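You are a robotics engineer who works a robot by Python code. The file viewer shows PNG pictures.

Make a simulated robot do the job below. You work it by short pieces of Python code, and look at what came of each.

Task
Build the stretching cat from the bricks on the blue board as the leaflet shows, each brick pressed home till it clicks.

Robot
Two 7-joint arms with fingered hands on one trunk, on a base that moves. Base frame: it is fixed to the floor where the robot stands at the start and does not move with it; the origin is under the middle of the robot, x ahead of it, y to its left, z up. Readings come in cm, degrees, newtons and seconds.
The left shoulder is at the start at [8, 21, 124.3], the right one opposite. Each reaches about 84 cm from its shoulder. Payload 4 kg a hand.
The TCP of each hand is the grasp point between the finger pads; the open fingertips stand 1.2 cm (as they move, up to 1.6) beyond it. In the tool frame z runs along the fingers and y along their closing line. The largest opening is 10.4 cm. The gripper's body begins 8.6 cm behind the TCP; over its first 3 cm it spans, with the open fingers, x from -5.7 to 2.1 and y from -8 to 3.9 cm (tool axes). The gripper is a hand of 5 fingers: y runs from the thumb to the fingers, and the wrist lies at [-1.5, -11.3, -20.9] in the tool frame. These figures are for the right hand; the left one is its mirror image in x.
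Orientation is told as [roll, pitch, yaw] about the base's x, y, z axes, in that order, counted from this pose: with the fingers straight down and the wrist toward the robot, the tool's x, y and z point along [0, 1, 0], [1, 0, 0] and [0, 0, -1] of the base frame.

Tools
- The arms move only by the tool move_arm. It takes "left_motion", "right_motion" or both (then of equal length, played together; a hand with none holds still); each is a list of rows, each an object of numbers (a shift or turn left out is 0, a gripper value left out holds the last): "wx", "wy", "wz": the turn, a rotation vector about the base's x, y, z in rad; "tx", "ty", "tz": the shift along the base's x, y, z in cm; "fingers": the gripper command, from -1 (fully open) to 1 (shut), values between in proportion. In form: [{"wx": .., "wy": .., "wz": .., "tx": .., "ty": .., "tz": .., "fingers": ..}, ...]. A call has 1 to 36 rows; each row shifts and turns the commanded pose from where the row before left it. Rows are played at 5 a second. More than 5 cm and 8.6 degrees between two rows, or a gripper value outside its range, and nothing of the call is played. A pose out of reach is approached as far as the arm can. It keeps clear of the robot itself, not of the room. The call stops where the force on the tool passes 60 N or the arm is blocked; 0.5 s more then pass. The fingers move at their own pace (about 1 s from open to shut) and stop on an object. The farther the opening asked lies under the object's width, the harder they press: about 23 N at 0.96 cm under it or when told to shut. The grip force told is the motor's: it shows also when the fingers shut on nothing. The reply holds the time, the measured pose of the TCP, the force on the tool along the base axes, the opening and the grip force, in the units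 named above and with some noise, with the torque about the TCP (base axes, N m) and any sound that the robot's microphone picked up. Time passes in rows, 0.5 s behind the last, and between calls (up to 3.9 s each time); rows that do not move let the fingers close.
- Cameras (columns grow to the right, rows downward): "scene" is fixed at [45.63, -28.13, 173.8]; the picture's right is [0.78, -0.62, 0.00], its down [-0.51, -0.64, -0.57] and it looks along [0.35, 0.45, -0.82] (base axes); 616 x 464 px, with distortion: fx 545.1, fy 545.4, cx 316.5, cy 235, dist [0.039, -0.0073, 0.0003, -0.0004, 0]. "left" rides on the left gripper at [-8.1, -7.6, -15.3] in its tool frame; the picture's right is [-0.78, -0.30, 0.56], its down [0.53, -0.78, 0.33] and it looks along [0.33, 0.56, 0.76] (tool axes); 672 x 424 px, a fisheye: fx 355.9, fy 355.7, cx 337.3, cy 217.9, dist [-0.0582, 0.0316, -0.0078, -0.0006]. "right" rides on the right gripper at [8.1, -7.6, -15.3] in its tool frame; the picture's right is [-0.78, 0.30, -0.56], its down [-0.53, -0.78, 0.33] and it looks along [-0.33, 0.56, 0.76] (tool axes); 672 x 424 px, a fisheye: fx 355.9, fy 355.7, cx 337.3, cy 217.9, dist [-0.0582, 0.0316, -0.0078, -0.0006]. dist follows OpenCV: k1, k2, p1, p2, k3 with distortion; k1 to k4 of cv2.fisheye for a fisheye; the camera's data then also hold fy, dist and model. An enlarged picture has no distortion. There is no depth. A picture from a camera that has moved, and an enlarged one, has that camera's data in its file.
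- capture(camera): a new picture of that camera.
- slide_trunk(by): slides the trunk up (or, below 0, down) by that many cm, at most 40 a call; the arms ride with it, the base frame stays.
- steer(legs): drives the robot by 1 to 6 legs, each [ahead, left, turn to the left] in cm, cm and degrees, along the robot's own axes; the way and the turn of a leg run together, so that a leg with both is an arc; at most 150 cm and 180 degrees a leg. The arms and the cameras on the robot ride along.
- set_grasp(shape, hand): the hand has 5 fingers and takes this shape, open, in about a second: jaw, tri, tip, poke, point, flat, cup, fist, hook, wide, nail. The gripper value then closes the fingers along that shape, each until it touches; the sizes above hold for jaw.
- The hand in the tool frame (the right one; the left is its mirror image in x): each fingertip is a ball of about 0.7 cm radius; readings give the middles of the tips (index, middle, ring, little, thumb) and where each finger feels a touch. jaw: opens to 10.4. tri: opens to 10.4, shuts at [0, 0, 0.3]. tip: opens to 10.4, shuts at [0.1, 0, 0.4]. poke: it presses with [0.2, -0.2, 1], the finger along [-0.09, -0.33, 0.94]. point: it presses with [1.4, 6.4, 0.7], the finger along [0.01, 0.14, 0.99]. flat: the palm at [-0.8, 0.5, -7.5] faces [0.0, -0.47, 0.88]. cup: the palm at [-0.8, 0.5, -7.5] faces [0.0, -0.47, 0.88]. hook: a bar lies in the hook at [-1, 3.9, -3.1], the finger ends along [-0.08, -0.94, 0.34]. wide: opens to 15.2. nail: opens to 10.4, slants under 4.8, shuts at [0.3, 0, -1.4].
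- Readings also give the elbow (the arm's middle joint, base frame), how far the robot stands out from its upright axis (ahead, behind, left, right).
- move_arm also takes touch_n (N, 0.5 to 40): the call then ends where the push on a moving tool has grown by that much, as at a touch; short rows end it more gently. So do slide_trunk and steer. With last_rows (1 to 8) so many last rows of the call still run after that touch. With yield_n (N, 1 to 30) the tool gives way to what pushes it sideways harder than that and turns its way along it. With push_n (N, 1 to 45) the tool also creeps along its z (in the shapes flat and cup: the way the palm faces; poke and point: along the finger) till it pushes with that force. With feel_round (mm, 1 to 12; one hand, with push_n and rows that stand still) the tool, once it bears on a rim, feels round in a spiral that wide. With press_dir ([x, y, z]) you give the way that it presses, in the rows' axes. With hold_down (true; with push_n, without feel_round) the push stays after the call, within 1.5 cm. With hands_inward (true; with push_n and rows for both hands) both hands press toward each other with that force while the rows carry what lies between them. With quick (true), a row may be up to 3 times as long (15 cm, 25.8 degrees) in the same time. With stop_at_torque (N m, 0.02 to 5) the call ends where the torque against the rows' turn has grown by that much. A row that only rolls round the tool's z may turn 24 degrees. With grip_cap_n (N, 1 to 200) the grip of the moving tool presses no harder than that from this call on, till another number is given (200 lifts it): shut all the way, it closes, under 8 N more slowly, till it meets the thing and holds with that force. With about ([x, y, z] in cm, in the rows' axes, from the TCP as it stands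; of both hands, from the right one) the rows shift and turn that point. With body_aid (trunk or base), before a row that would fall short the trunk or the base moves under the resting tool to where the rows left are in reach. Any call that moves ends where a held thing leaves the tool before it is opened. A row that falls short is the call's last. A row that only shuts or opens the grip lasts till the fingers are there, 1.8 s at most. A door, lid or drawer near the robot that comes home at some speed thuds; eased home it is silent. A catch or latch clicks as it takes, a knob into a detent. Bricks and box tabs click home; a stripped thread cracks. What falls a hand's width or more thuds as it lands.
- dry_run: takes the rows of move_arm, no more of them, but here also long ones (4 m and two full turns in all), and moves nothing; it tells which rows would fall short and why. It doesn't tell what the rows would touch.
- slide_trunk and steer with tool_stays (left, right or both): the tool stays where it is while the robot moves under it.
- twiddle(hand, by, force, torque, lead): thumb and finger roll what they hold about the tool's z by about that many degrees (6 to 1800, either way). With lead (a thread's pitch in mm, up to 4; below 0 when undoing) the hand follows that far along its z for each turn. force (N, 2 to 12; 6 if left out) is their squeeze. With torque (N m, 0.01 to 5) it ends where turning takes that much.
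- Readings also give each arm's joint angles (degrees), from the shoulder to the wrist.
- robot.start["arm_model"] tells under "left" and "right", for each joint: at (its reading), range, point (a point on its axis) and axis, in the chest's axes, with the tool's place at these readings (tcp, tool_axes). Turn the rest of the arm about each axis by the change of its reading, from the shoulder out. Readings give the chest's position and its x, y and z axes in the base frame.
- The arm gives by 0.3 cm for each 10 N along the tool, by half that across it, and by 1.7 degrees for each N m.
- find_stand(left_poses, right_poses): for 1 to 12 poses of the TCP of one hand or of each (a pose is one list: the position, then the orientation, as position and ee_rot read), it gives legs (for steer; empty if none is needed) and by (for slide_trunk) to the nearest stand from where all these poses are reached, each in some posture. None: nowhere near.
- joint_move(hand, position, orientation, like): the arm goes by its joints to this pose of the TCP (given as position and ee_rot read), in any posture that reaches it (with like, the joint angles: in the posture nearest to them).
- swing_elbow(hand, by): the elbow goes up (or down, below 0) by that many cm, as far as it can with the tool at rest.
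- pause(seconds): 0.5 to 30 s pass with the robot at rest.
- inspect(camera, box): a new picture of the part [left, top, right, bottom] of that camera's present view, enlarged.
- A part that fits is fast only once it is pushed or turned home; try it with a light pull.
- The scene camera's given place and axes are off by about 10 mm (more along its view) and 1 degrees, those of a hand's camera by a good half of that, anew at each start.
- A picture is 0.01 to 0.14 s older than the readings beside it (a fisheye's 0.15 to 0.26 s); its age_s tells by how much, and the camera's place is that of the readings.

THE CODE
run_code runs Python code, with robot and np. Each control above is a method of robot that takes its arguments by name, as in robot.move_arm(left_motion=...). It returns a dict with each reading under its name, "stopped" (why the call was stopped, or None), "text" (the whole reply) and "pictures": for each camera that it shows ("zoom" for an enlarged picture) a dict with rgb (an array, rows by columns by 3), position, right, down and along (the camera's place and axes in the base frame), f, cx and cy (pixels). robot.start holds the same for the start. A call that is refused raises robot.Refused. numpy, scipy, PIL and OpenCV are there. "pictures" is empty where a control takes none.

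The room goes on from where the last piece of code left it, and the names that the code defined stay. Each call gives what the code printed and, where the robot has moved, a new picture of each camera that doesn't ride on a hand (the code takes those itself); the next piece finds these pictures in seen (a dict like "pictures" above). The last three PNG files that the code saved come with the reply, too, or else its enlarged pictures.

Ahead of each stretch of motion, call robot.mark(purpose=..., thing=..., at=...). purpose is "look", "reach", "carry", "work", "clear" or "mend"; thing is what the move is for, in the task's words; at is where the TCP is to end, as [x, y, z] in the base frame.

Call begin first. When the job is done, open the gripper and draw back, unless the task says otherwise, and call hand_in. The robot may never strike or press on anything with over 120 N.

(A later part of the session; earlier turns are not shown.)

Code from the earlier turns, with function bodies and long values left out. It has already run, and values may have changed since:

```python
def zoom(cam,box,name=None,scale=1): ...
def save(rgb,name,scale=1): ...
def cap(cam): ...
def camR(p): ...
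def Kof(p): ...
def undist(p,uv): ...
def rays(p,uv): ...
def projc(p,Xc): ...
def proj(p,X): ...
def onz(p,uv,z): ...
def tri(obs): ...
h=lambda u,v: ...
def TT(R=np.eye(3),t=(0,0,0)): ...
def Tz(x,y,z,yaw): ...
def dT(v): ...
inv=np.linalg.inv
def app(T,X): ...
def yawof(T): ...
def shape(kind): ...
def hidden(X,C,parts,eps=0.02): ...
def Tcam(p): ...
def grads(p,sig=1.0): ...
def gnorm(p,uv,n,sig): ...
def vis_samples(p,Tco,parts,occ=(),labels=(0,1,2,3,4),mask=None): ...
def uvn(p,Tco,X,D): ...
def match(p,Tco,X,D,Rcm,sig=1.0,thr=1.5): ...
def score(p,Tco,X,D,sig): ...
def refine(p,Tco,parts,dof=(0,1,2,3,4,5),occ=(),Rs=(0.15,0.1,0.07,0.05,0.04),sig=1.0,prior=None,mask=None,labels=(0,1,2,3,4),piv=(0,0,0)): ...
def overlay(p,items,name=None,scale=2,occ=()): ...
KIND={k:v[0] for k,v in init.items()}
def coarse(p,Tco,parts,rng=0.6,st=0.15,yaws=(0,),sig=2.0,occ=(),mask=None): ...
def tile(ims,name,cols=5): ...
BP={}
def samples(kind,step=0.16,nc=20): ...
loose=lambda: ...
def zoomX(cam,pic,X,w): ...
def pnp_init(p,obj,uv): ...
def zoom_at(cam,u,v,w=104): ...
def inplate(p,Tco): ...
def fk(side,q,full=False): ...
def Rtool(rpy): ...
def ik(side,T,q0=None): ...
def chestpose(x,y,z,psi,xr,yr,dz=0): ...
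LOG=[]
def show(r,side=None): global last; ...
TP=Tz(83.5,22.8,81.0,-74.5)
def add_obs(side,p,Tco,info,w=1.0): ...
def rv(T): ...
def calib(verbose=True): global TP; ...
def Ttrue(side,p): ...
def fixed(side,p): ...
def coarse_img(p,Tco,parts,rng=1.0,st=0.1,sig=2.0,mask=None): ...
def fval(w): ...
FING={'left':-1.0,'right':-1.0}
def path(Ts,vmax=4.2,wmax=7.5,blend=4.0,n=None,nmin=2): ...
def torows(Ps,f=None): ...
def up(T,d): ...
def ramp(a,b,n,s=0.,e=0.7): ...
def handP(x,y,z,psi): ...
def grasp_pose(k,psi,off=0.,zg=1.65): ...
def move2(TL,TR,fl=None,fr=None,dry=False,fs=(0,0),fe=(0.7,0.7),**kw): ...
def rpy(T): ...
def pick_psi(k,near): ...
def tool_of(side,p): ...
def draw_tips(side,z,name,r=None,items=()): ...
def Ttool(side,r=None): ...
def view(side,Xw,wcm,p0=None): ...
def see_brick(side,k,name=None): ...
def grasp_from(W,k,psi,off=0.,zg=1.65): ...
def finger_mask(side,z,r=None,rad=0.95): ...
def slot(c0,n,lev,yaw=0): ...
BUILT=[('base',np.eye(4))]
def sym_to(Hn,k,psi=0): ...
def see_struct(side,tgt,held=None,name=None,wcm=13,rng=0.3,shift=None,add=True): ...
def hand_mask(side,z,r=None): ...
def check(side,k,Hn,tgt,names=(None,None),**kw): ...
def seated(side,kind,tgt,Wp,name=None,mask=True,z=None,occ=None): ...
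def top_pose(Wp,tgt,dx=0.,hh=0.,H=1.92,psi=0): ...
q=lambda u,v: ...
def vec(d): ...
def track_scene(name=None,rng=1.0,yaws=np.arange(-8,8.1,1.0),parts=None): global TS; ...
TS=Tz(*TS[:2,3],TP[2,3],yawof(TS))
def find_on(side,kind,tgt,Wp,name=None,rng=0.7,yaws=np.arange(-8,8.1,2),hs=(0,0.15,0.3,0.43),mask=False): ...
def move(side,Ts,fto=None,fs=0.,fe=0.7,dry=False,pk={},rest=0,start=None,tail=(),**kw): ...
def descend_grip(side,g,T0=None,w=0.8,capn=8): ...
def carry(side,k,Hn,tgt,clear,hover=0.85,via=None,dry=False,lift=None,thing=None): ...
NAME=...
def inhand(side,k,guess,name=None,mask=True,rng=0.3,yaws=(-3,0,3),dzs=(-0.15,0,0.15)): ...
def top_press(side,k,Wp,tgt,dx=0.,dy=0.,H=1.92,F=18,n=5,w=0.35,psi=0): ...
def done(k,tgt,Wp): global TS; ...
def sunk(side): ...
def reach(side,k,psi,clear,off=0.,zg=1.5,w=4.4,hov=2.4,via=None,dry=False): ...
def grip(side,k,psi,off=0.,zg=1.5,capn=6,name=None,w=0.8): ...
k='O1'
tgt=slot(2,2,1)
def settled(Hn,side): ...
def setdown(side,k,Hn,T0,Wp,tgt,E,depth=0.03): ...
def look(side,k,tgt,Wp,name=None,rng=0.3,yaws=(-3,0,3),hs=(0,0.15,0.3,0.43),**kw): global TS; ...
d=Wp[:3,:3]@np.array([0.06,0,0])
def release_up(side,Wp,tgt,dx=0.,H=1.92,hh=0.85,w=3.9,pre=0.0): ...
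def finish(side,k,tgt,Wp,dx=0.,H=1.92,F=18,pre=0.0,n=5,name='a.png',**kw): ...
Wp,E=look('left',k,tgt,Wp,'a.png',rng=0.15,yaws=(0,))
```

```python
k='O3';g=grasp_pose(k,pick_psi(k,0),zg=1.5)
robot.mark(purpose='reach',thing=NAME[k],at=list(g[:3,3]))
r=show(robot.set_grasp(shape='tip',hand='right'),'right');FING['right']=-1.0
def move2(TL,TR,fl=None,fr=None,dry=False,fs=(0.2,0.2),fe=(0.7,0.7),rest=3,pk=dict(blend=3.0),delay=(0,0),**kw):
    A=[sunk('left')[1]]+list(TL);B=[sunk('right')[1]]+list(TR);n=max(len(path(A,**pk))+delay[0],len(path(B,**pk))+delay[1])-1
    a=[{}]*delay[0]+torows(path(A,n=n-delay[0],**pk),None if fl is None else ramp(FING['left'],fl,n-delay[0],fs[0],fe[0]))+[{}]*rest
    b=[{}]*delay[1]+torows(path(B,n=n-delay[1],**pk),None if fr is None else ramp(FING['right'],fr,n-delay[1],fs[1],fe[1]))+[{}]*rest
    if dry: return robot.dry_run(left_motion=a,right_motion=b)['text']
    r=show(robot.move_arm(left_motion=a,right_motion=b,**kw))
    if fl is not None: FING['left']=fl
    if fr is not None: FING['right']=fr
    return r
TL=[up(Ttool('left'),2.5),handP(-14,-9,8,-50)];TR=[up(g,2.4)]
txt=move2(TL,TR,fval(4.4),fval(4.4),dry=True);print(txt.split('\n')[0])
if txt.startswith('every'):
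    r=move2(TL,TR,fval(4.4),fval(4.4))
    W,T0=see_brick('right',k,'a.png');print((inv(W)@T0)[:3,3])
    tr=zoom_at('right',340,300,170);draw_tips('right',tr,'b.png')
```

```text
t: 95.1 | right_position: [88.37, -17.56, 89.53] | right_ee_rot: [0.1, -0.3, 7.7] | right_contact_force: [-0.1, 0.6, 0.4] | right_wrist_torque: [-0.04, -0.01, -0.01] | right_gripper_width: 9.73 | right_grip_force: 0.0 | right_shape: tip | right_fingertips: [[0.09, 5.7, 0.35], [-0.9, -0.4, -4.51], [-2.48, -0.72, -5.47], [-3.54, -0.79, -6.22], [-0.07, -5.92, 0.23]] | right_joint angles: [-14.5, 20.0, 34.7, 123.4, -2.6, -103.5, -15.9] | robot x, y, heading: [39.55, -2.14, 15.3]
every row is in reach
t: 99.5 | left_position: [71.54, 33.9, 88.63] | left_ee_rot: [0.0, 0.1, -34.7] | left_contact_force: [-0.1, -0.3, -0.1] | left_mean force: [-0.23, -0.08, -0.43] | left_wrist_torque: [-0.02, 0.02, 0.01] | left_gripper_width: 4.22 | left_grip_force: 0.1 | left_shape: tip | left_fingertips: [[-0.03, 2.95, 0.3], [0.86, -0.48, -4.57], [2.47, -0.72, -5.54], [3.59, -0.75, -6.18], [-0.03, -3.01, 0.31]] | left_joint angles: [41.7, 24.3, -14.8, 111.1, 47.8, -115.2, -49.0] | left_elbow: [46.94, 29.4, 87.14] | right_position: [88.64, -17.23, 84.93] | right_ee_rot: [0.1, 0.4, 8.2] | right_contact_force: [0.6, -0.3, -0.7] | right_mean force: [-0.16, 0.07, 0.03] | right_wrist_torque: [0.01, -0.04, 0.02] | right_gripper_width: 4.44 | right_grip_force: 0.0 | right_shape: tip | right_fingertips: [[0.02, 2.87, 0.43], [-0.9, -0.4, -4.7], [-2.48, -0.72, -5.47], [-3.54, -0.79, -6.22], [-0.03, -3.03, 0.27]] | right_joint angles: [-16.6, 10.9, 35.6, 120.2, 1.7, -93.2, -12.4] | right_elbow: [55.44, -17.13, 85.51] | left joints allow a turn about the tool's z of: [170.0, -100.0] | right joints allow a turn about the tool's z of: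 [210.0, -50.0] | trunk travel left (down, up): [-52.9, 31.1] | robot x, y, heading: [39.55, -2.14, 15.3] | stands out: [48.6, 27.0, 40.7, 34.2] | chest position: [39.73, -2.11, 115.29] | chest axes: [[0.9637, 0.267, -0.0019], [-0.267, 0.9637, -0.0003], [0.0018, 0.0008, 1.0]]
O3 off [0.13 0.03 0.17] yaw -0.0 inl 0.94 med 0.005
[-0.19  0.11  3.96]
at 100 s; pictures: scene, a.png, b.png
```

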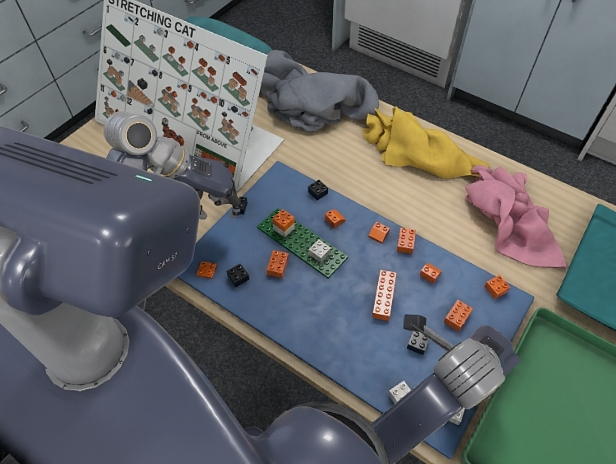

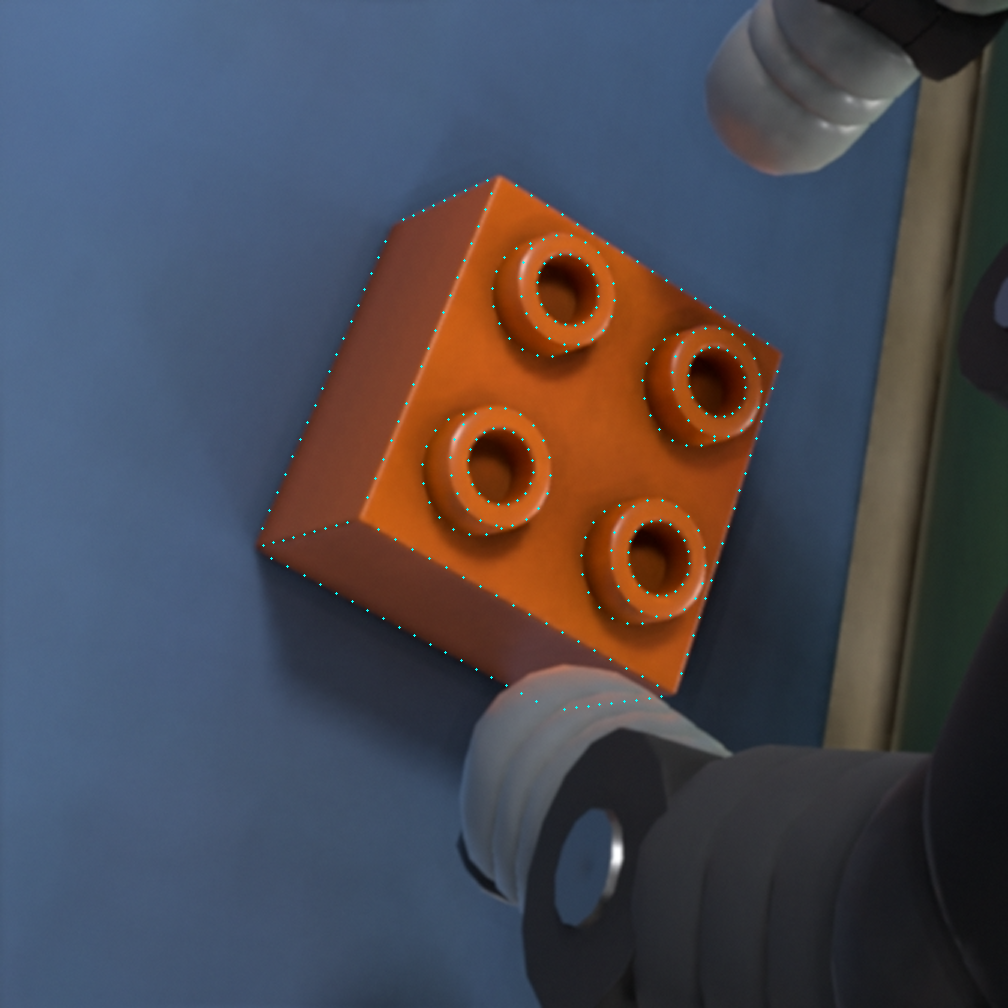

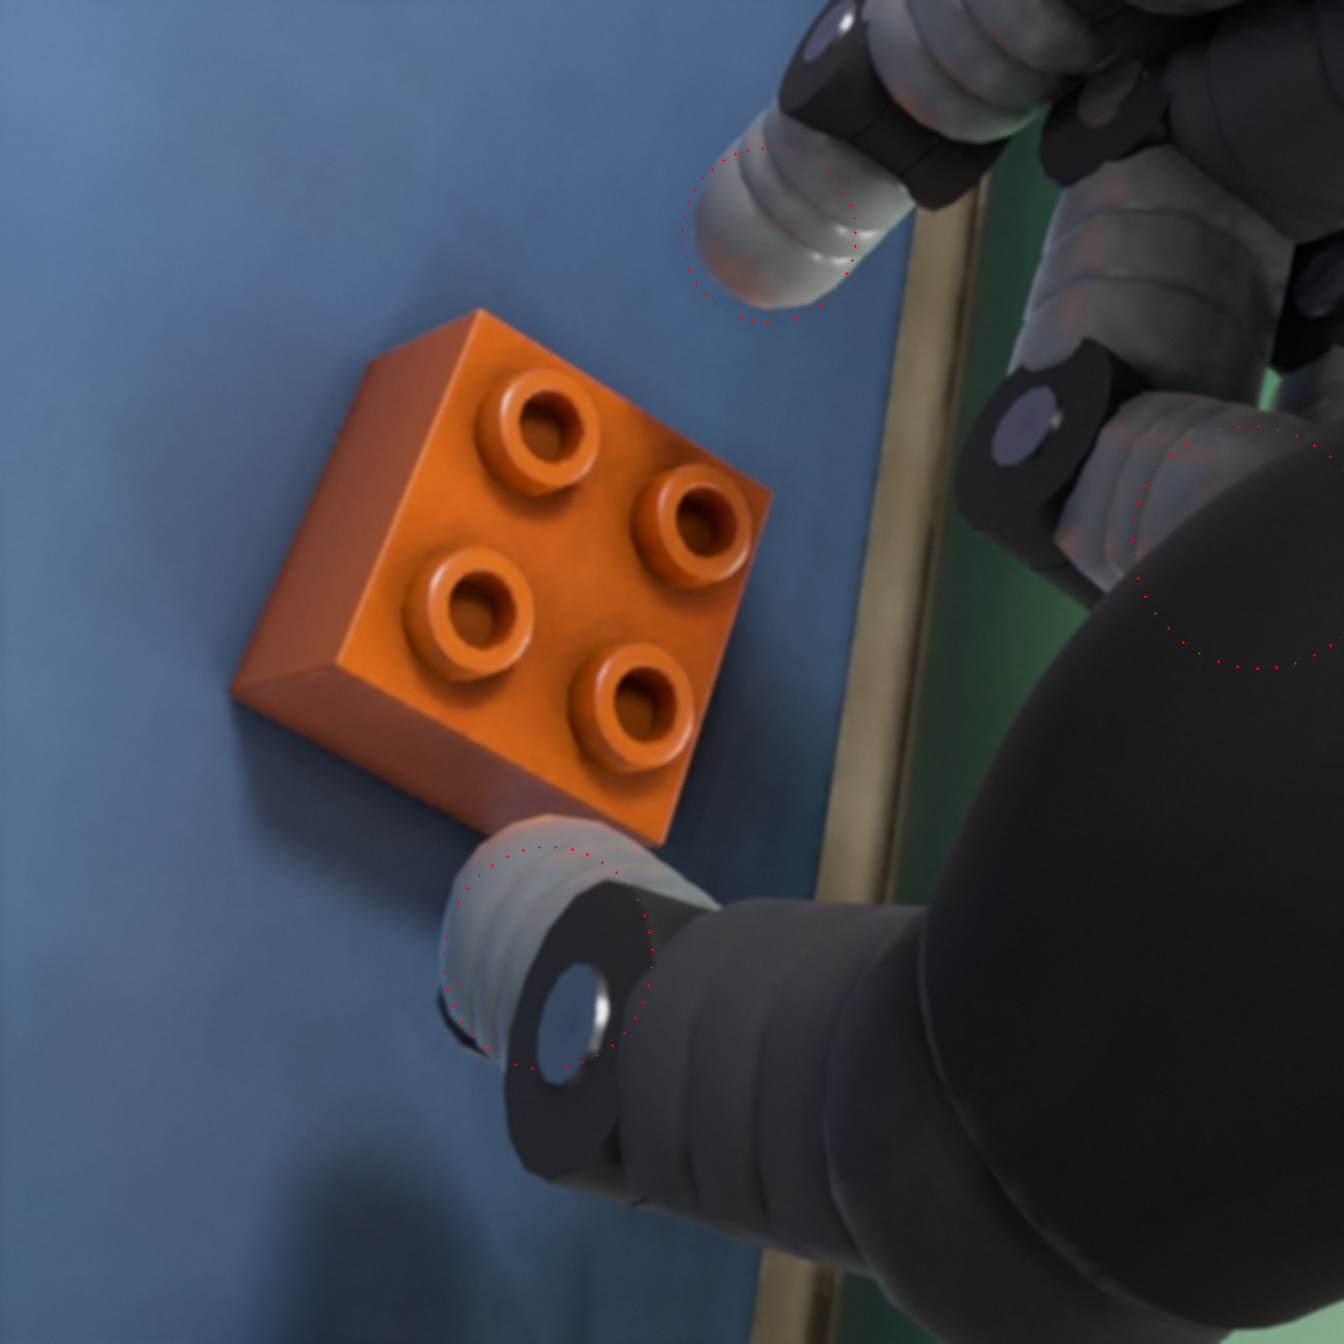

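```python
def carry(side,k,Hn,tgt,clear,hover=0.8,via=None,dry=False,lift=None,pre=None):
    T0,C0=sunk(side);Tg=TS@tgt@inv(Hn);B0=T0@Hn
    a=up(T0,(lift if lift is not None else clear)-(B0[2,3]-TP[2,3]));b=up(Tg,max(hover+1.2,clear-tgt[2,3]))
    if not dry: robot.mark(purpose='carry',thing=NAME[k],at=list(Tg[:3,3]))
    C0=up(C0,0.1)
    Ps=path([C0,a]+(via or [])+[b,up(Tg,hover+0.35)],blend=3.0)+[up(Tg,hover)]
    rows=torows(Ps)+[{}]*2
    if dry: return robot.dry_run(**{side+'_motion':rows})['text']
    return show(robot.move_arm(**{side+'_motion':rows}),side)
def grip(side,k,psi,off=0.,zg=1.55,capn=6,name=None,w=0.8):
    W,T0=see_brick(side,k);W=Tz(*W[:3,3],yawof(W))
    rel=pick_psi(k,psi)-yawof(BP[k]);g=W@Tz(0,0,0,rel)@TT(Rtool([0,0,90]),[off,0.08 if side=='left' else -0.03,zg-0.05])
    r=descend_grip(side,g,T0,w=w,capn=capn)
    Hn,T0,info=inhand(side,k,inv(Ttool(side))@W,name,rng=0.35)
    return sym_to(Hn,k) if KIND[k]!='sl' else Hn
Hn=grip('right',k,0);tgt=slot(8,2,1)
assert abs(Hn[2,3]-1.55)<0.35 and abs(Hn[0,3])<0.5
txt=carry('right',k,settled(Hn,'right'),tgt,clear=4.6,dry=True);print(txt.split('\n')[0]);assert txt.startswith('every')
r=carry('right',k,settled(Hn,'right'),tgt,clear=4.6)
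Hn,T0,Wp,ob,E=check('right',k,Hn,tgt,('a.png','b.png'),rng=0.5)
```

```text
O3 off [0.13 0.03 0.17] yaw 0.0 inl 0.96 med 0.005
t: 101.7 | right_position: [88.79, -17.36, 82.49] | right_ee_rot: [-0.3, 0.1, 8.1] | right_contact_force: [0.8, -0.5, -0.1] | right_mean force: [0.05, -0.05, 1.02] | right_wrist_torque: [0.01, -0.06, -0.03] | right_gripper_width: 1.71 | right_grip_force: 5.9 | right_shape: tip | right_fingertips: [[0.01, 1.56, 0.37], [-0.83, -0.36, -5.15], [-2.52, -0.73, -5.91], [-3.64, -0.77, -6.59], [0.0, -1.91, 0.26]] | right_touch: [[0.06, 1.55, 0.36], -, -, -, [-0.06, -1.68, 0.26]] | right_joint angles: [-17.4, 6.6, 35.4, 118.0, 3.1, -86.9, -10.9] | right joints allow a turn about the tool's z of: [210.0, -60.0] | robot x, y, heading: [39.55, -2.14, 15.3]
O3 in hand [ 0.06 -0.07  1.53] rot [-0.08 -0.01 89.86] change [-0.21 -0.07 -0.21] [-0.21  0.04 -0.07] inl 0.94 med 0.005
every row is in reach
t: 105.4 | right_position: [84.57, 18.08, 86.15] | right_ee_rot: [0.1, -0.2, 11.9] | right_contact_force: [-0.3, -1.2, 0.1] | right_mean force: [0.07, -0.15, 0.02] | right_wrist_torque: [-0.01, 0.0, 0.0] | right_gripper_width: 1.74 | right_grip_force: 5.9 | right_shape: tip | right_fingertips: [[0.12, 1.59, 0.38], [-0.79, -0.15, -5.85], [-2.5, -0.54, -6.54], [-3.58, -0.53, -6.97], [0.0, -1.91, 0.26]] | right_touch: [[0.12, 1.55, 0.38], -, -, -, [0.03, -1.72, 0.3]] | right_joint angles: [-50.2, 35.5, 9.8, 86.5, -30.8, -91.9, 35.2] | right joints allow a turn about the tool's z of: [100.0, -170.0] | robot x, y, heading: [39.55, -2.14, 15.3]
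O3 in hand [ 0.05 -0.09  1.52] rot [-0.86  0.2  -0.12] change [ 0.01 -0.02  0.01] [-0.82  0.25  0.01] inl 0.91 med 0.007
structure off [0.1  0.15 0.11] [-0.16 -0.01  0.03] inl 0.74 med 0.010 n 1638
>> brick vs slot [-0.29  0.18  1.09] [-0.49  0.19  0.07]
at 105 s; pictures: scene, a.png, b.png
```

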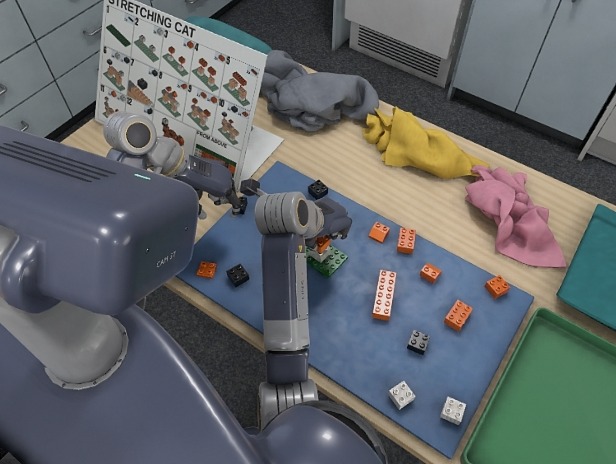

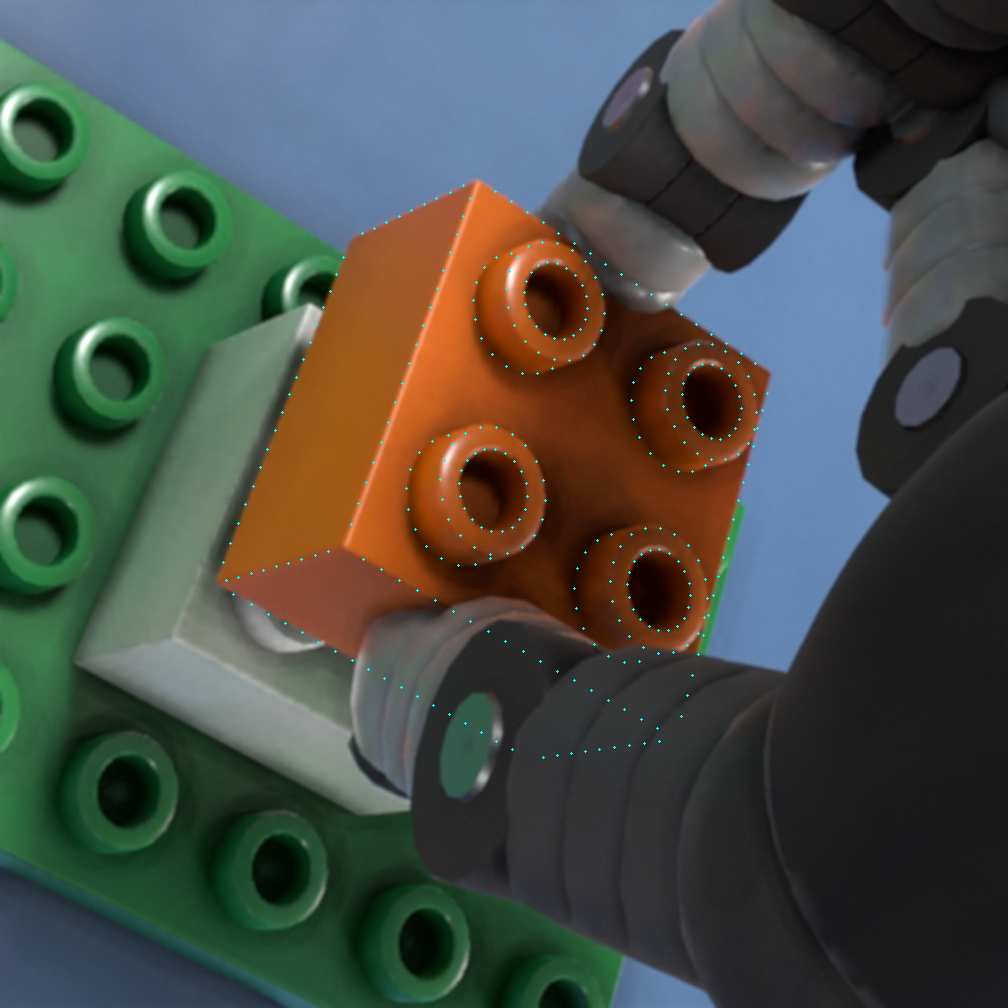

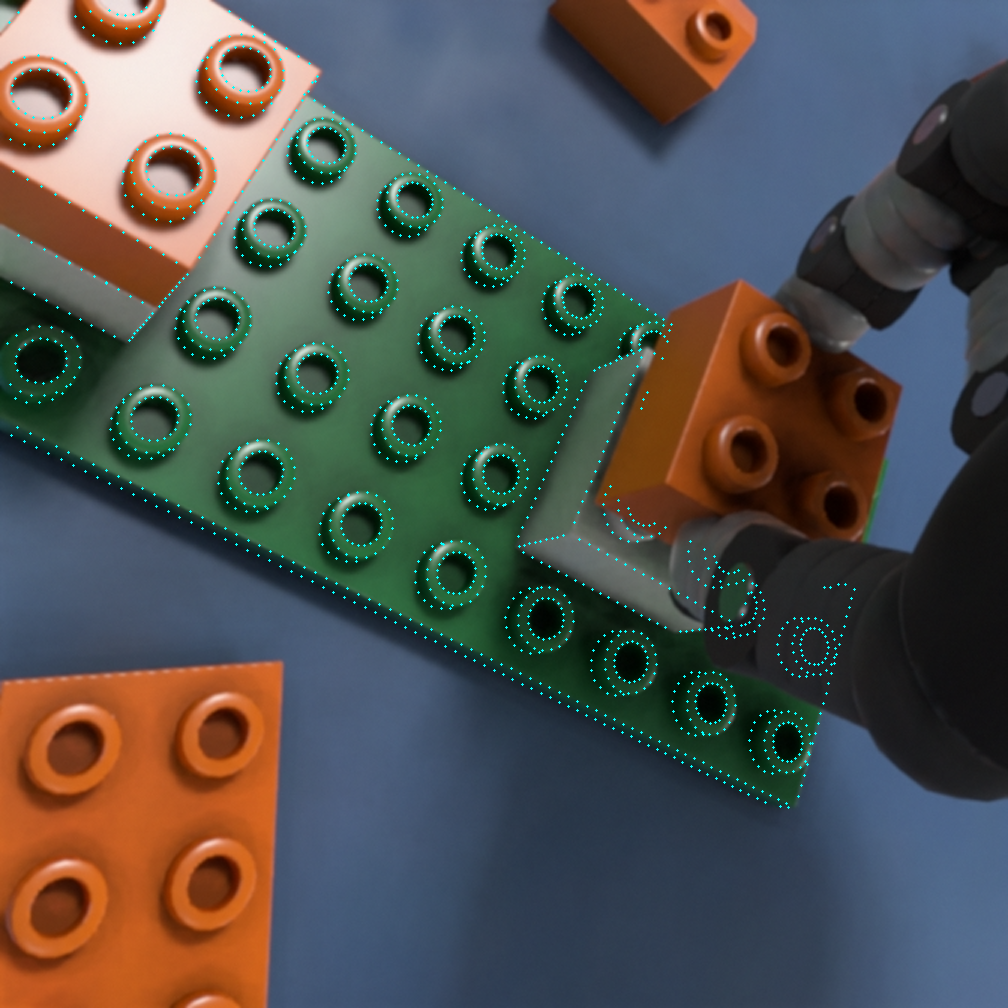

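```python
def close_in(side,k,Hn,T0,Wp,tgt,h=0.56,**kw):
    seat=Wp@tgt@inv(Hn);robot.mark(purpose='carry',thing=NAME[k],at=list(seat[:3,3]))
    show(robot.move_arm(**{side+'_motion':torows(path([T0,up(seat,h)],n=2))+[{}]}),side)
    return check(side,k,Hn,tgt,**kw)
def lower(side,k,Hn,T0,Wp,tgt,E,depth=0.1):
    seat=Wp@tgt@inv(Hn);robot.mark(purpose='work',thing=NAME[k],at=list(seat[:3,3]))
    c=Wp[:3,:3]@np.array([-E[0,3],-E[1,3],0]);c[2]=-max(0,E[2,3]-0.52)-0.02;h=E[2,3]+c[2]
    rows=[vec(c),{'tz':-(h-depth)/2},{'tz':-(h-depth)/2},{}]
    return show(robot.move_arm(**{side+'_motion':rows}),side)
add_obs('right',*ob)
Hn,T0,Wp,ob,E=close_in('right',k,Hn,T0,Wp,tgt)
if np.hypot(E[0,3],E[1,3])<0.2:
    r=lower('right',k,Hn,T0,Wp,tgt,E)
    Wp,E=look('right',k,tgt,Wp,'a.png')
```

```text
t: 106.2 | right_position: [84.41, 17.64, 85.55] | right_ee_rot: [-0.5, -0.5, 11.9] | right_contact_force: [0.2, 0.0, -0.5] | right_wrist_torque: [0.01, 0.01, 0.02] | right_gripper_width: 1.74 | right_grip_force: 5.7 | right_shape: tip | right_fingertips: [[0.12, 1.59, 0.38], [-0.79, -0.15, -5.85], [-2.5, -0.54, -6.54], [-3.58, -0.53, -6.97], [0.0, -1.91, 0.26]] | right_touch: [[0.08, 1.48, 0.35], -, -, -, [0.05, -1.67, 0.26]] | right_joint angles: [-50.3, 34.2, 9.6, 86.9, -31.0, -91.3, 35.6] | right joints allow a turn about the tool's z of: [110.0, -180.0] | robot x, y, heading: [39.55, -2.14, 15.3]
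O3 in hand [ 0.04 -0.08  1.53] rot [-0.77  0.14 -0.13] change [ 0.01  0.01 -0.01] [ 0.09 -0.06 -0.01] inl 0.91 med 0.007
structure off [-0.    0.12  0.02] [-0.01 -0.41 -0.01] inl 0.75 med 0.009 n 1565
>> brick vs slot [ 0.16 -0.07  0.52] [-0.32  0.09  0.04]
t: 107.1 | right_position: [84.48, 17.83, 85.35] | right_ee_rot: [-0.4, -0.6, 11.7] | right_contact_force: [-0.8, -1.5, 5.4] | right_wrist_torque: [0.03, 0.0, 0.0] | right_gripper_width: 1.77 | right_grip_force: 6.1 | right_shape: tip | right_fingertips: [[0.12, 1.59, 0.38], [-0.79, -0.15, -5.85], [-2.5, -0.54, -6.54], [-3.58, -0.53, -6.97], [0.0, -1.91, 0.26]] | right_touch: [[0.1, 1.42, 0.38], -, -, -, [0.03, -1.69, 0.28]] | right_joint angles: [-50.4, 34.1, 9.6, 86.4, -31.1, -90.7, 36.1] | right joints allow a turn about the tool's z of: [110.0, -180.0] | robot x, y, heading: [39.55, -2.14, 15.3]
structure off [0.04 0.04 0.04] [-0.13  0.05  0.04] inl 0.75 med 0.010 n 1559
>> brick on slot [-0.2  -0.17  0.61] [-0.73  0.87 -0.16] inl 0.84 med 0.010
   brick in tool [ 0.23 -0.24  1.2 ]
at 107 s; pictures: scene, a.png
```

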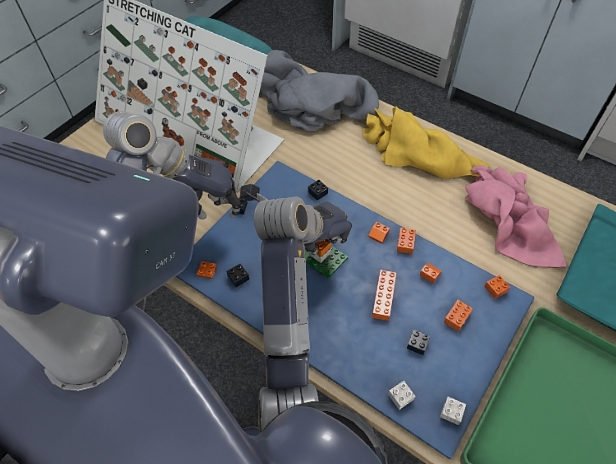

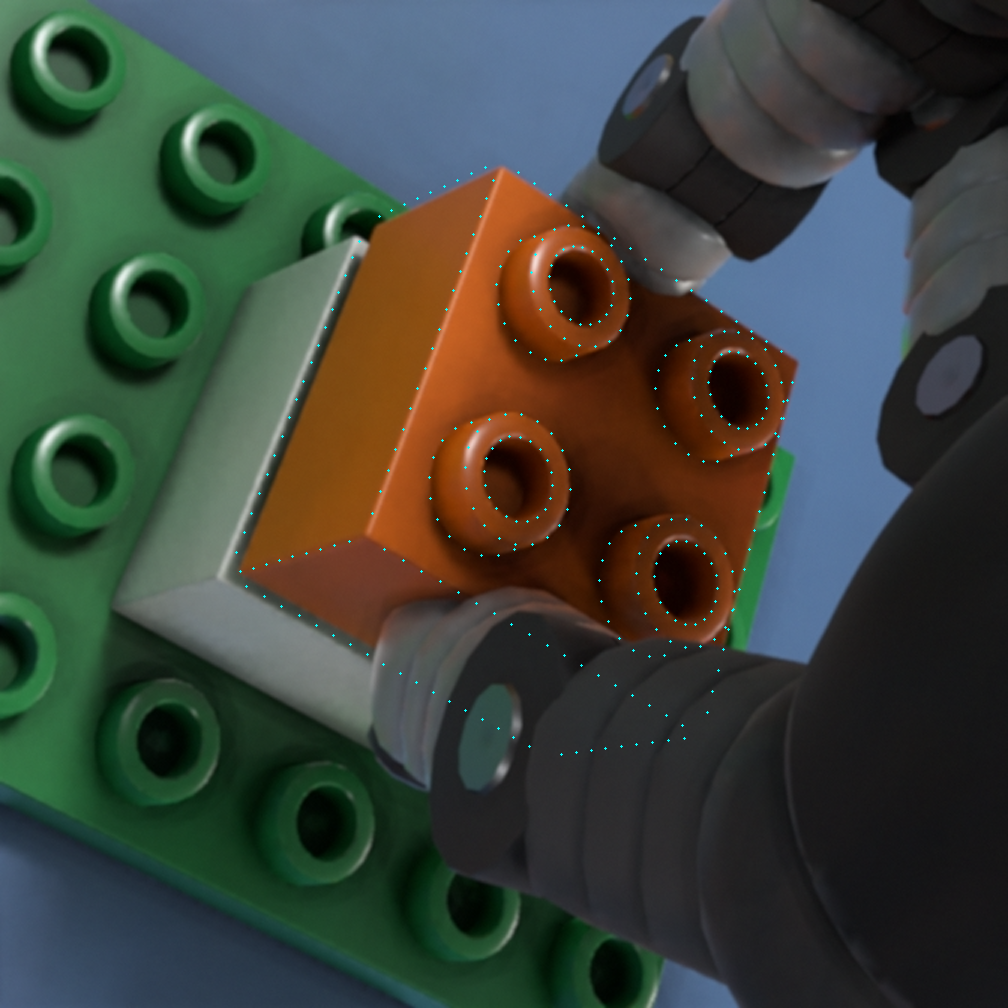

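```python
def find_on(side,kind,tgt,Wp,name=None,rng=0.7,yaws=np.arange(-8,8.1,2),hs=(0,0.15,0.3,0.43),mask=False):
    z=view(side,app(Wp@tgt,[0,0,1]),7.5 if kind!='26' else 13);parts=[(kind,np.eye(4))];m=hand_mask(side,z) if mask else None
    C=inv(Ttrue(side,z))@Wp;oc=[(k,inv(tgt)@T) for k,T in BUILT if not np.allclose(T,tgt)];out=[]
    for hh in hs:
        T,s=coarse(z,C@up(tgt,hh),parts,rng=rng,st=0.05,sig=2.5,mask=m,yaws=yaws,occ=oc)
        T,info=refine(z,T,parts,Rs=(0.15,0.12,0.1,0.08,0.06,0.04,0.03),prior=[.3,.3,.3,5,5,5],mask=m,piv=(0,0,1.5),occ=oc,sig=1.0 if side=='left' else 1.3)
        X,D,L,_=vis_samples(z,T,parts,oc,mask=m);out.append((score(z,T,X,D,1.2),T,info))
    s,T,info=max(out,key=lambda o:o[0])
    E=inv(C@tgt)@T;print('>> brick on slot',E[:3,3],rv(E),'inl %.2f med %.3f'%(info['inl'],info['med']),np.array([o[0] for o in out]))
    if name: overlay(z,[(T,parts)],name,1.5,occ=oc)
    return E
Wp,E=look('right',k,tgt,Wp,'a.png')
```

```text
structure off [0.04 0.04 0.04] [-0.13  0.06  0.04] inl 0.75 med 0.010 n 1561
>> brick on slot [ 0.02 -0.01  0.35] [-0.14 -0.81 -0.24] inl 0.91 med 0.006 [3.36 3.36 3.22 3.22]
   brick in tool [ 0.02 -0.09  1.46]
at 107 s; pictures: a.png
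```

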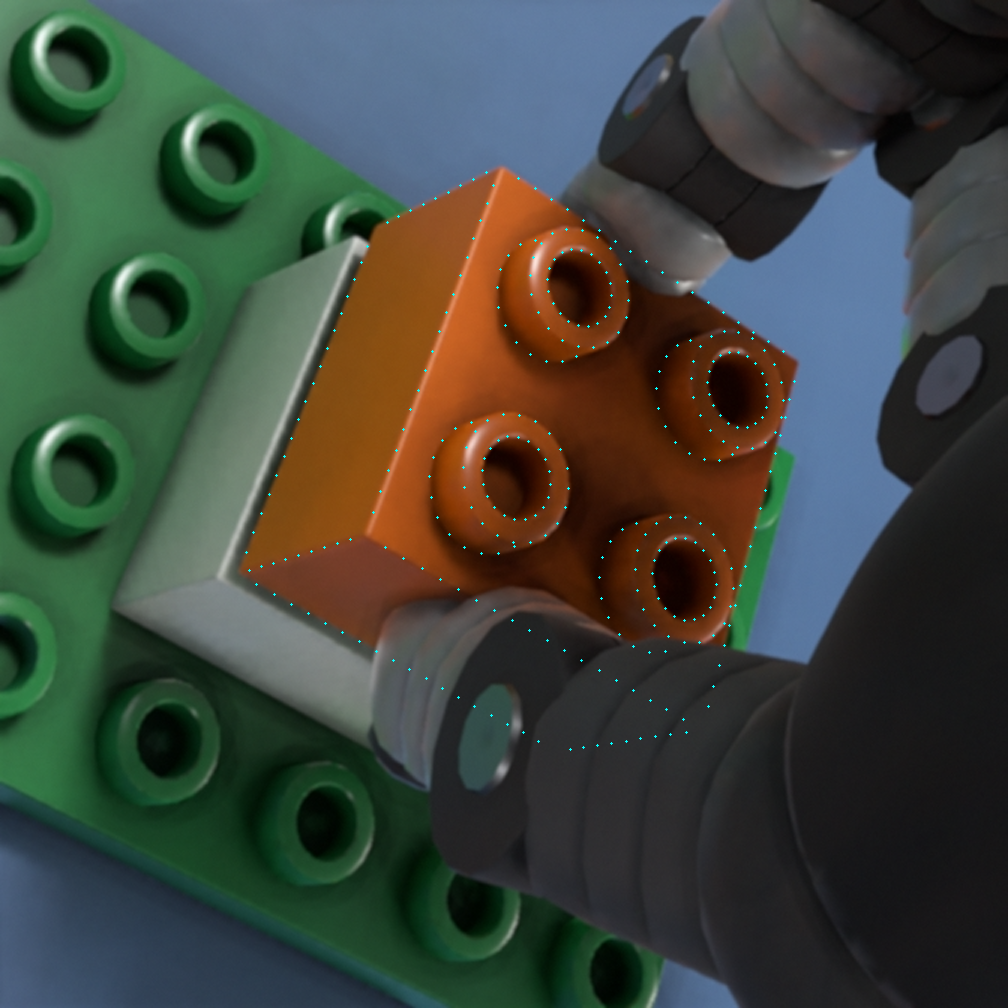

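```python
def top_press(side,k,Wp,tgt,dx=0.,dy=0.,H=1.92,F=19,n=6,w=0.35,psi=0):
    T0=Ttool(side);tp=top_pose(Wp,tgt,dx=dx,H=H,psi=psi);tp[:3,3]+=Wp[:3,1]*(dy+(0.12 if side=='left' else 0.02));hh=T0[2,3]-tp[2,3]
    robot.mark(purpose='work',thing=NAME[k],at=list(tp[:3,3]))
    rows=torows([T0,up(tp,max(hh,0.7))],[fval(w+0.6)])+[{'fingers':fval(w)}]
    r=show(robot.move_arm(**{side+'_motion':rows}),side);FING[side]=fval(w)
    r=show(robot.move_arm(**{side+'_motion':[{}]*n},push_n=F),side);return r
def finish(side,k,tgt,Wp,dx=0.,H=1.92,F=19,pre=0.0,n=6,name='a.png',**kw):
    release_up(side,Wp,tgt,dx=dx,H=H,pre=pre)
    Wp,E=look(side,k,tgt,Wp,name,**kw)
    if np.hypot(E[0,3],E[1,3])>0.09 or E[2,3]>0.4 or abs(rv(E)[2])>2.5:
        print('NOT ENGAGED');return Wp,E,False
    W0=Wp.copy();W0[2,3]=TP[2,3]
    r=top_press(side,k,W0,tgt,dx=dx,H=H,F=F,n=n)
    Wp,E=look(side,k,tgt,Wp,name,rng=0.15,yaws=(0,),hs=(-0.15,0,0.15,0.3),**kw)
    ok='click' in r['text'] and E[2,3]<0.08
    if ok: done(k,tgt,Wp)
    print('OK' if ok else 'NOT HOME');return Wp,E,ok
def show(r,side=None):
    global last
    last=r;LOG.append({k:v for k,v in r.items() if k!='pictures'})
    skip=('chest','stands out','trunk travel','elbow','joints allow','robot x','fingertips','joint angles','wrist_torque','shape')
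    o={'left':'right_','right':'left_'}.get(side,'@@')
    print(' | '.join(l.replace(side+'_','') if side else l for l in r['text'].split('\n') if not l.startswith(o) and not any(s in l for s in skip)), '| STOPPED '+str(r['stopped']) if r['stopped'] else '')
    return r
Wp,E,ok=finish('right',k,tgt,Wp)
```

```text
t: 110.6 | position: [84.38, 17.94, 87.56] | ee_rot: [0.1, 0.1, 11.2] | contact_force: [-0.4, -0.2, -0.1] | gripper_width: 3.73 | grip_force: 0.1 
structure off [-0.13  0.1   0.12] [-0.25  0.03 -0.08] inl 0.74 med 0.010 n 1596
>> brick on slot [0.02 0.   0.34] [ 0.21 -0.89 -0.21] inl 0.93 med 0.006 [3.56 3.56 3.56 3.54]
   brick in tool [-0.05 -0.01  3.67]
t: 112.1 | position: [84.26, 17.88, 87.59] | ee_rot: [-0.1, 0.3, 11.7] | contact_force: [-0.1, 0.0, -0.2] | gripper_width: 0.52 | grip_force: 5.6 
t: 113.4 | position: [84.63, 18.02, 87.11] | ee_rot: [0.7, -1.0, 11.6] | contact_force: [2.0, -2.2, 18.6] | mean force: [2.1, -0.4, 11.61] | gripper_width: 0.36 | grip_force: 0.0 | touch: [[0.42, 1.0, 1.22], -, -, -, [0.11, -1.02, 0.98]] 
structure off [-0.08  0.2   0.06] [-0.1   0.05 -0.07] inl 0.74 med 0.011 n 1686
>> brick on slot [ 0.02 -0.    0.21] [-6.79 -0.94 -0.22] inl 0.92 med 0.004 [2.16 3.7  3.7  3.7 ]
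   brick in tool [-0.15 -0.25  3.31]
NOT HOME
at 113 s; pictures: scene, a.png
```

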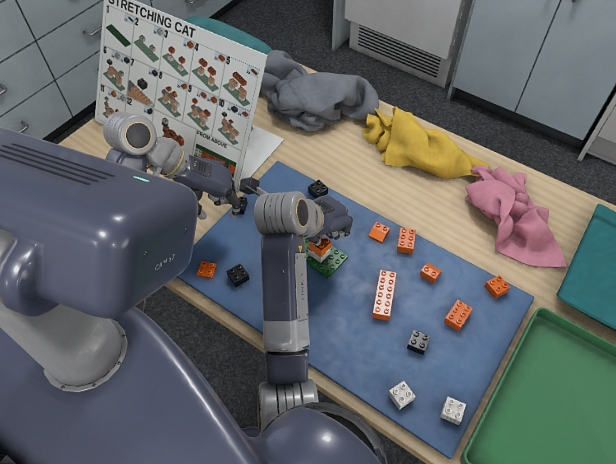

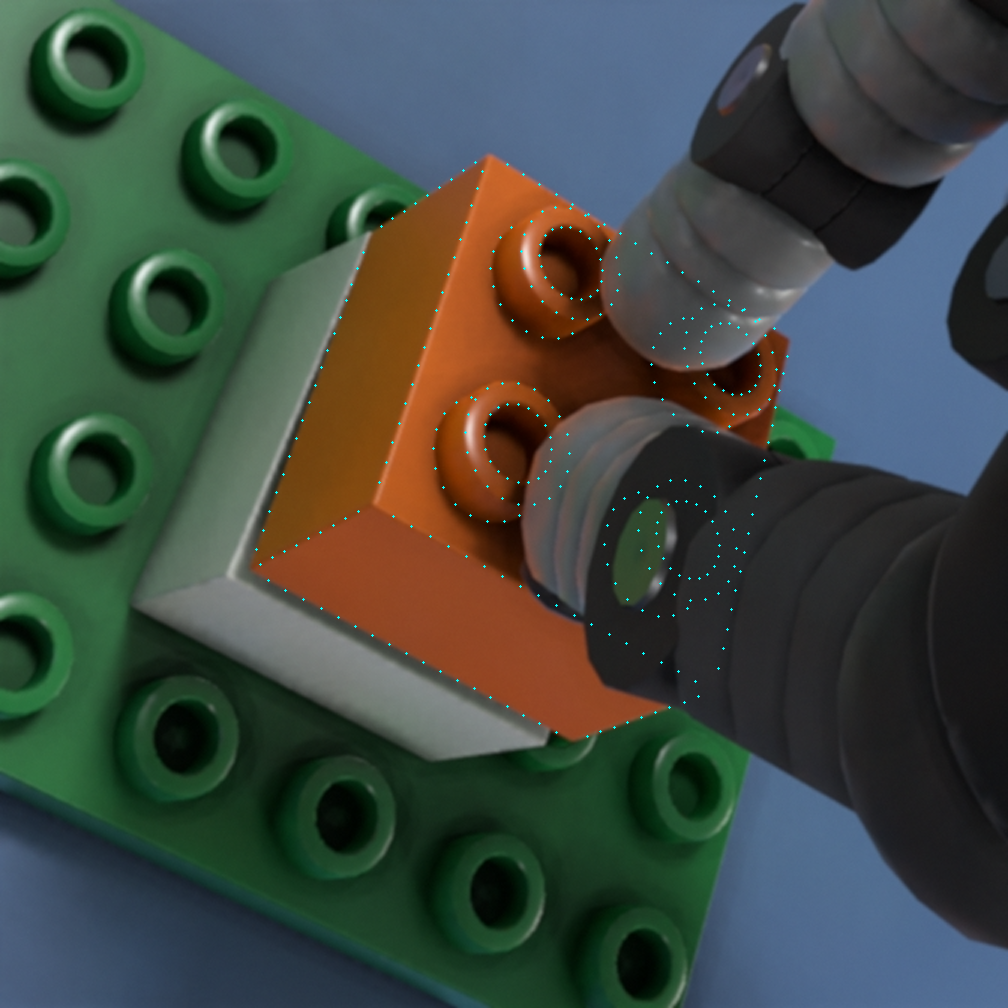

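```python
d=Wp[:3,:3]@np.array([0,-0.15,0])
r=show(robot.move_arm(right_motion=[vec(d),vec(d),{},{},{}],push_n=26),'right')
Wp,E=look('right',k,tgt,Wp,'a.png',rng=0.2,yaws=(0,),hs=(-0.15,0,0.15,0.3))
```

```text
t: 114.9 | position: [84.46, 17.97, 87.08] | ee_rot: [0.9, -1.6, 11.5] | contact_force: [4.4, -1.9, 26.6] | mean force: [4.05, -2.09, 25.87] | gripper_width: 0.17 | grip_force: 0.0 | touch: [[0.38, 1.2, 1.28], -, -, -, [0.38, -0.9, 0.99]] 
structure off [-0.05 -0.03  0.14] [-0.21  0.01  0.1 ] inl 0.75 med 0.010 n 1692
>> brick on slot [ 0.02 -0.01  0.19] [-6.52 -0.25 -0.26] inl 0.91 med 0.004 [3.69 3.7  3.7  3.7 ]
   brick in tool [-0.15 -0.18  3.32]
at 115 s; pictures: scene, a.png
```

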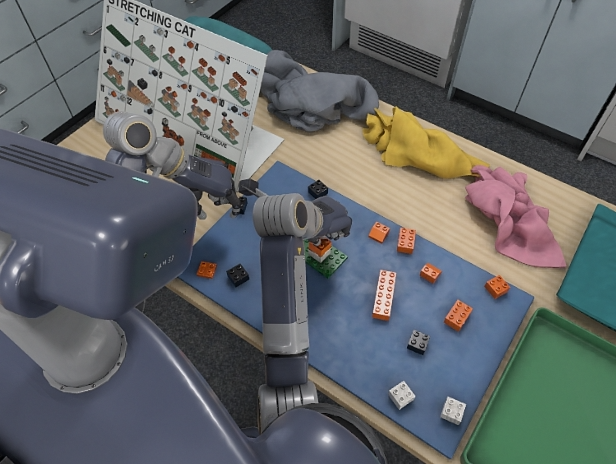

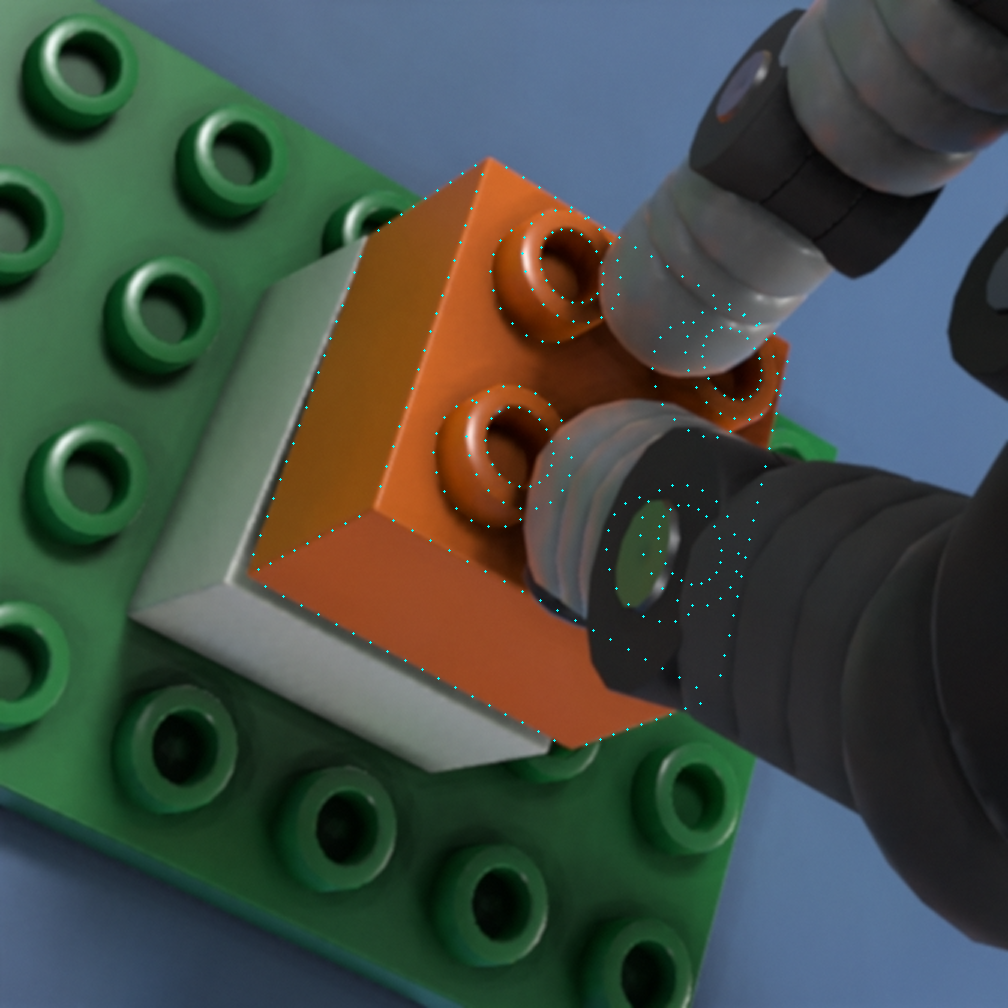

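```python
def cop(r,side,rz=-1.1):
    F=np.array(r[side+'_contact_force']);t=np.array(r[side+'_wrist_torque'])*100
    c=np.array([(rz*F[0]-t[1])/F[2],(t[0]+rz*F[1])/F[2],0]);return (TS[:3,:3].T@c)[:2],(TS[:3,:3].T@F)
for r_ in LOG:
    for s in('left','right'):
        if r_[s+'_contact_force'][2]>12: print(r_['t'],s,*cop(r_,s),r_[s+'_fingertips'][0],r_[s+'_fingertips'][4],'click' in r_['text'])
```

```text
20.1 left [0.59 0.67] [ 0.02 -0.92 15.4 ] [-0.81, 1.58, 0.36] [0.06, -1.8, 0.35] False
39.9 left [ 0.64 -0.64] [ 4.1   4.06 12.5 ] [-0.42, -0.71, -0.13] [0.17, 1.18, -0.5] True
60.9 left [0.96 2.51] [-2.48 -2.66 20.9 ] [-0.13, 1.49, 0.48] [0.31, -1.87, 0.28] False
80.2 left [ 0.26 -0.63] [ 0.09 -1.55 14.7 ] [-0.17, 0.86, 0.41] [-0.04, -0.97, 0.29] True
93.7 left [-0.54 -1.25] [ 0.93 -2.95 16.5 ] [-0.03, 1.03, 0.38] [0.0, -0.87, 0.23] True
94.2 left [-0.71 -1.09] [ 1.06 -3.79 16.7 ] [-0.03, 1.03, 0.38] [0.02, -0.94, 0.29] False
95.1 left [-0.61 -1.03] [ 0.81 -3.02 16.7 ] [-0.11, 0.86, 0.39] [0.02, -0.94, 0.29] False
113.4 right [-0.33  0.93] [ 2.56  1.52 18.6 ] [0.1, 0.8, 0.47] [-0.01, -0.99, 0.33] False
114.9 right [-0.32  1.07] [ 2.74  3.93 26.6 ] [0.12, 0.93, 0.52] [-0.02, -0.88, 0.31] False
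at 115 s; pictures: none, as the robot has not moved
```

```python
def tip_pose(side,Wp,tgt,dx=0.,dy=0.,H=1.92,hh=0.,iy=2.68,psi=0):
    """tool pose with the index tip's lowest point on the stud tops at (dx,dy) from the middle of tgt"""
    oy=0.0 if side=='left' else 0.1
    return Wp@TT(t=tgt[:3,3])@Tz(dx,dy,0,psi)@TT(Rtool([0,0,90]),[0,-iy-oy,H+0.43+1.12+hh])
T0,C0=sunk('right');Wf=Wp.copy();Wf[2,3]=TP[2,3]
tp=tip_pose('right',Wf,tgt,dy=-0.5,hh=0.8)
robot.mark(purpose='work',thing=NAME[k],at=list(up(tp,-0.8)[:3,3]))
rows=torows([C0,up(T0,0.3),up(T0,0.8)])+torows(path([up(T0,0.8),tp],n=3),[fval(3.9)]*3)+[{},{}]
r=show(robot.move_arm(right_motion=rows),'right');FING['right']=fval(3.9);print(r['right_fingertips'])
Wp,E=look('right',k,tgt,Wp,'a.png',rng=0.2,yaws=(0,),hs=(-0.15,0,0.15,0.3))
```

```text
t: 117.0 | position: [80.78, 17.2, 87.17] | ee_rot: [-1.1, 2.0, 11.7] | contact_force: [0.4, 0.1, 0.5] | mean force: [1.53, 1.15, 2.74] | gripper_width: 3.86 | grip_force: 0.1 | touch: [[-0.39, 2.58, 1.08], -, -, -, -] 
[[0.06, 2.48, 0.37], [-0.89, -0.39, -4.68], [-2.51, -0.69, -5.43], [-3.63, -0.77, -6.09], [-0.04, -2.63, 0.33]]
structure off [-0.02 -0.32  0.06] [ 3.24 -0.04 -0.09] inl 0.83 med 0.008 n 1696
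>> brick on slot [ 0.03 -0.02  0.2 ] [-5.99 -0.   -0.28] inl 0.91 med 0.004 [3.58 3.58 3.58 3.58]
   brick in tool [-0.05  3.49  3.32]
at 117 s; pictures: scene, a.png
```

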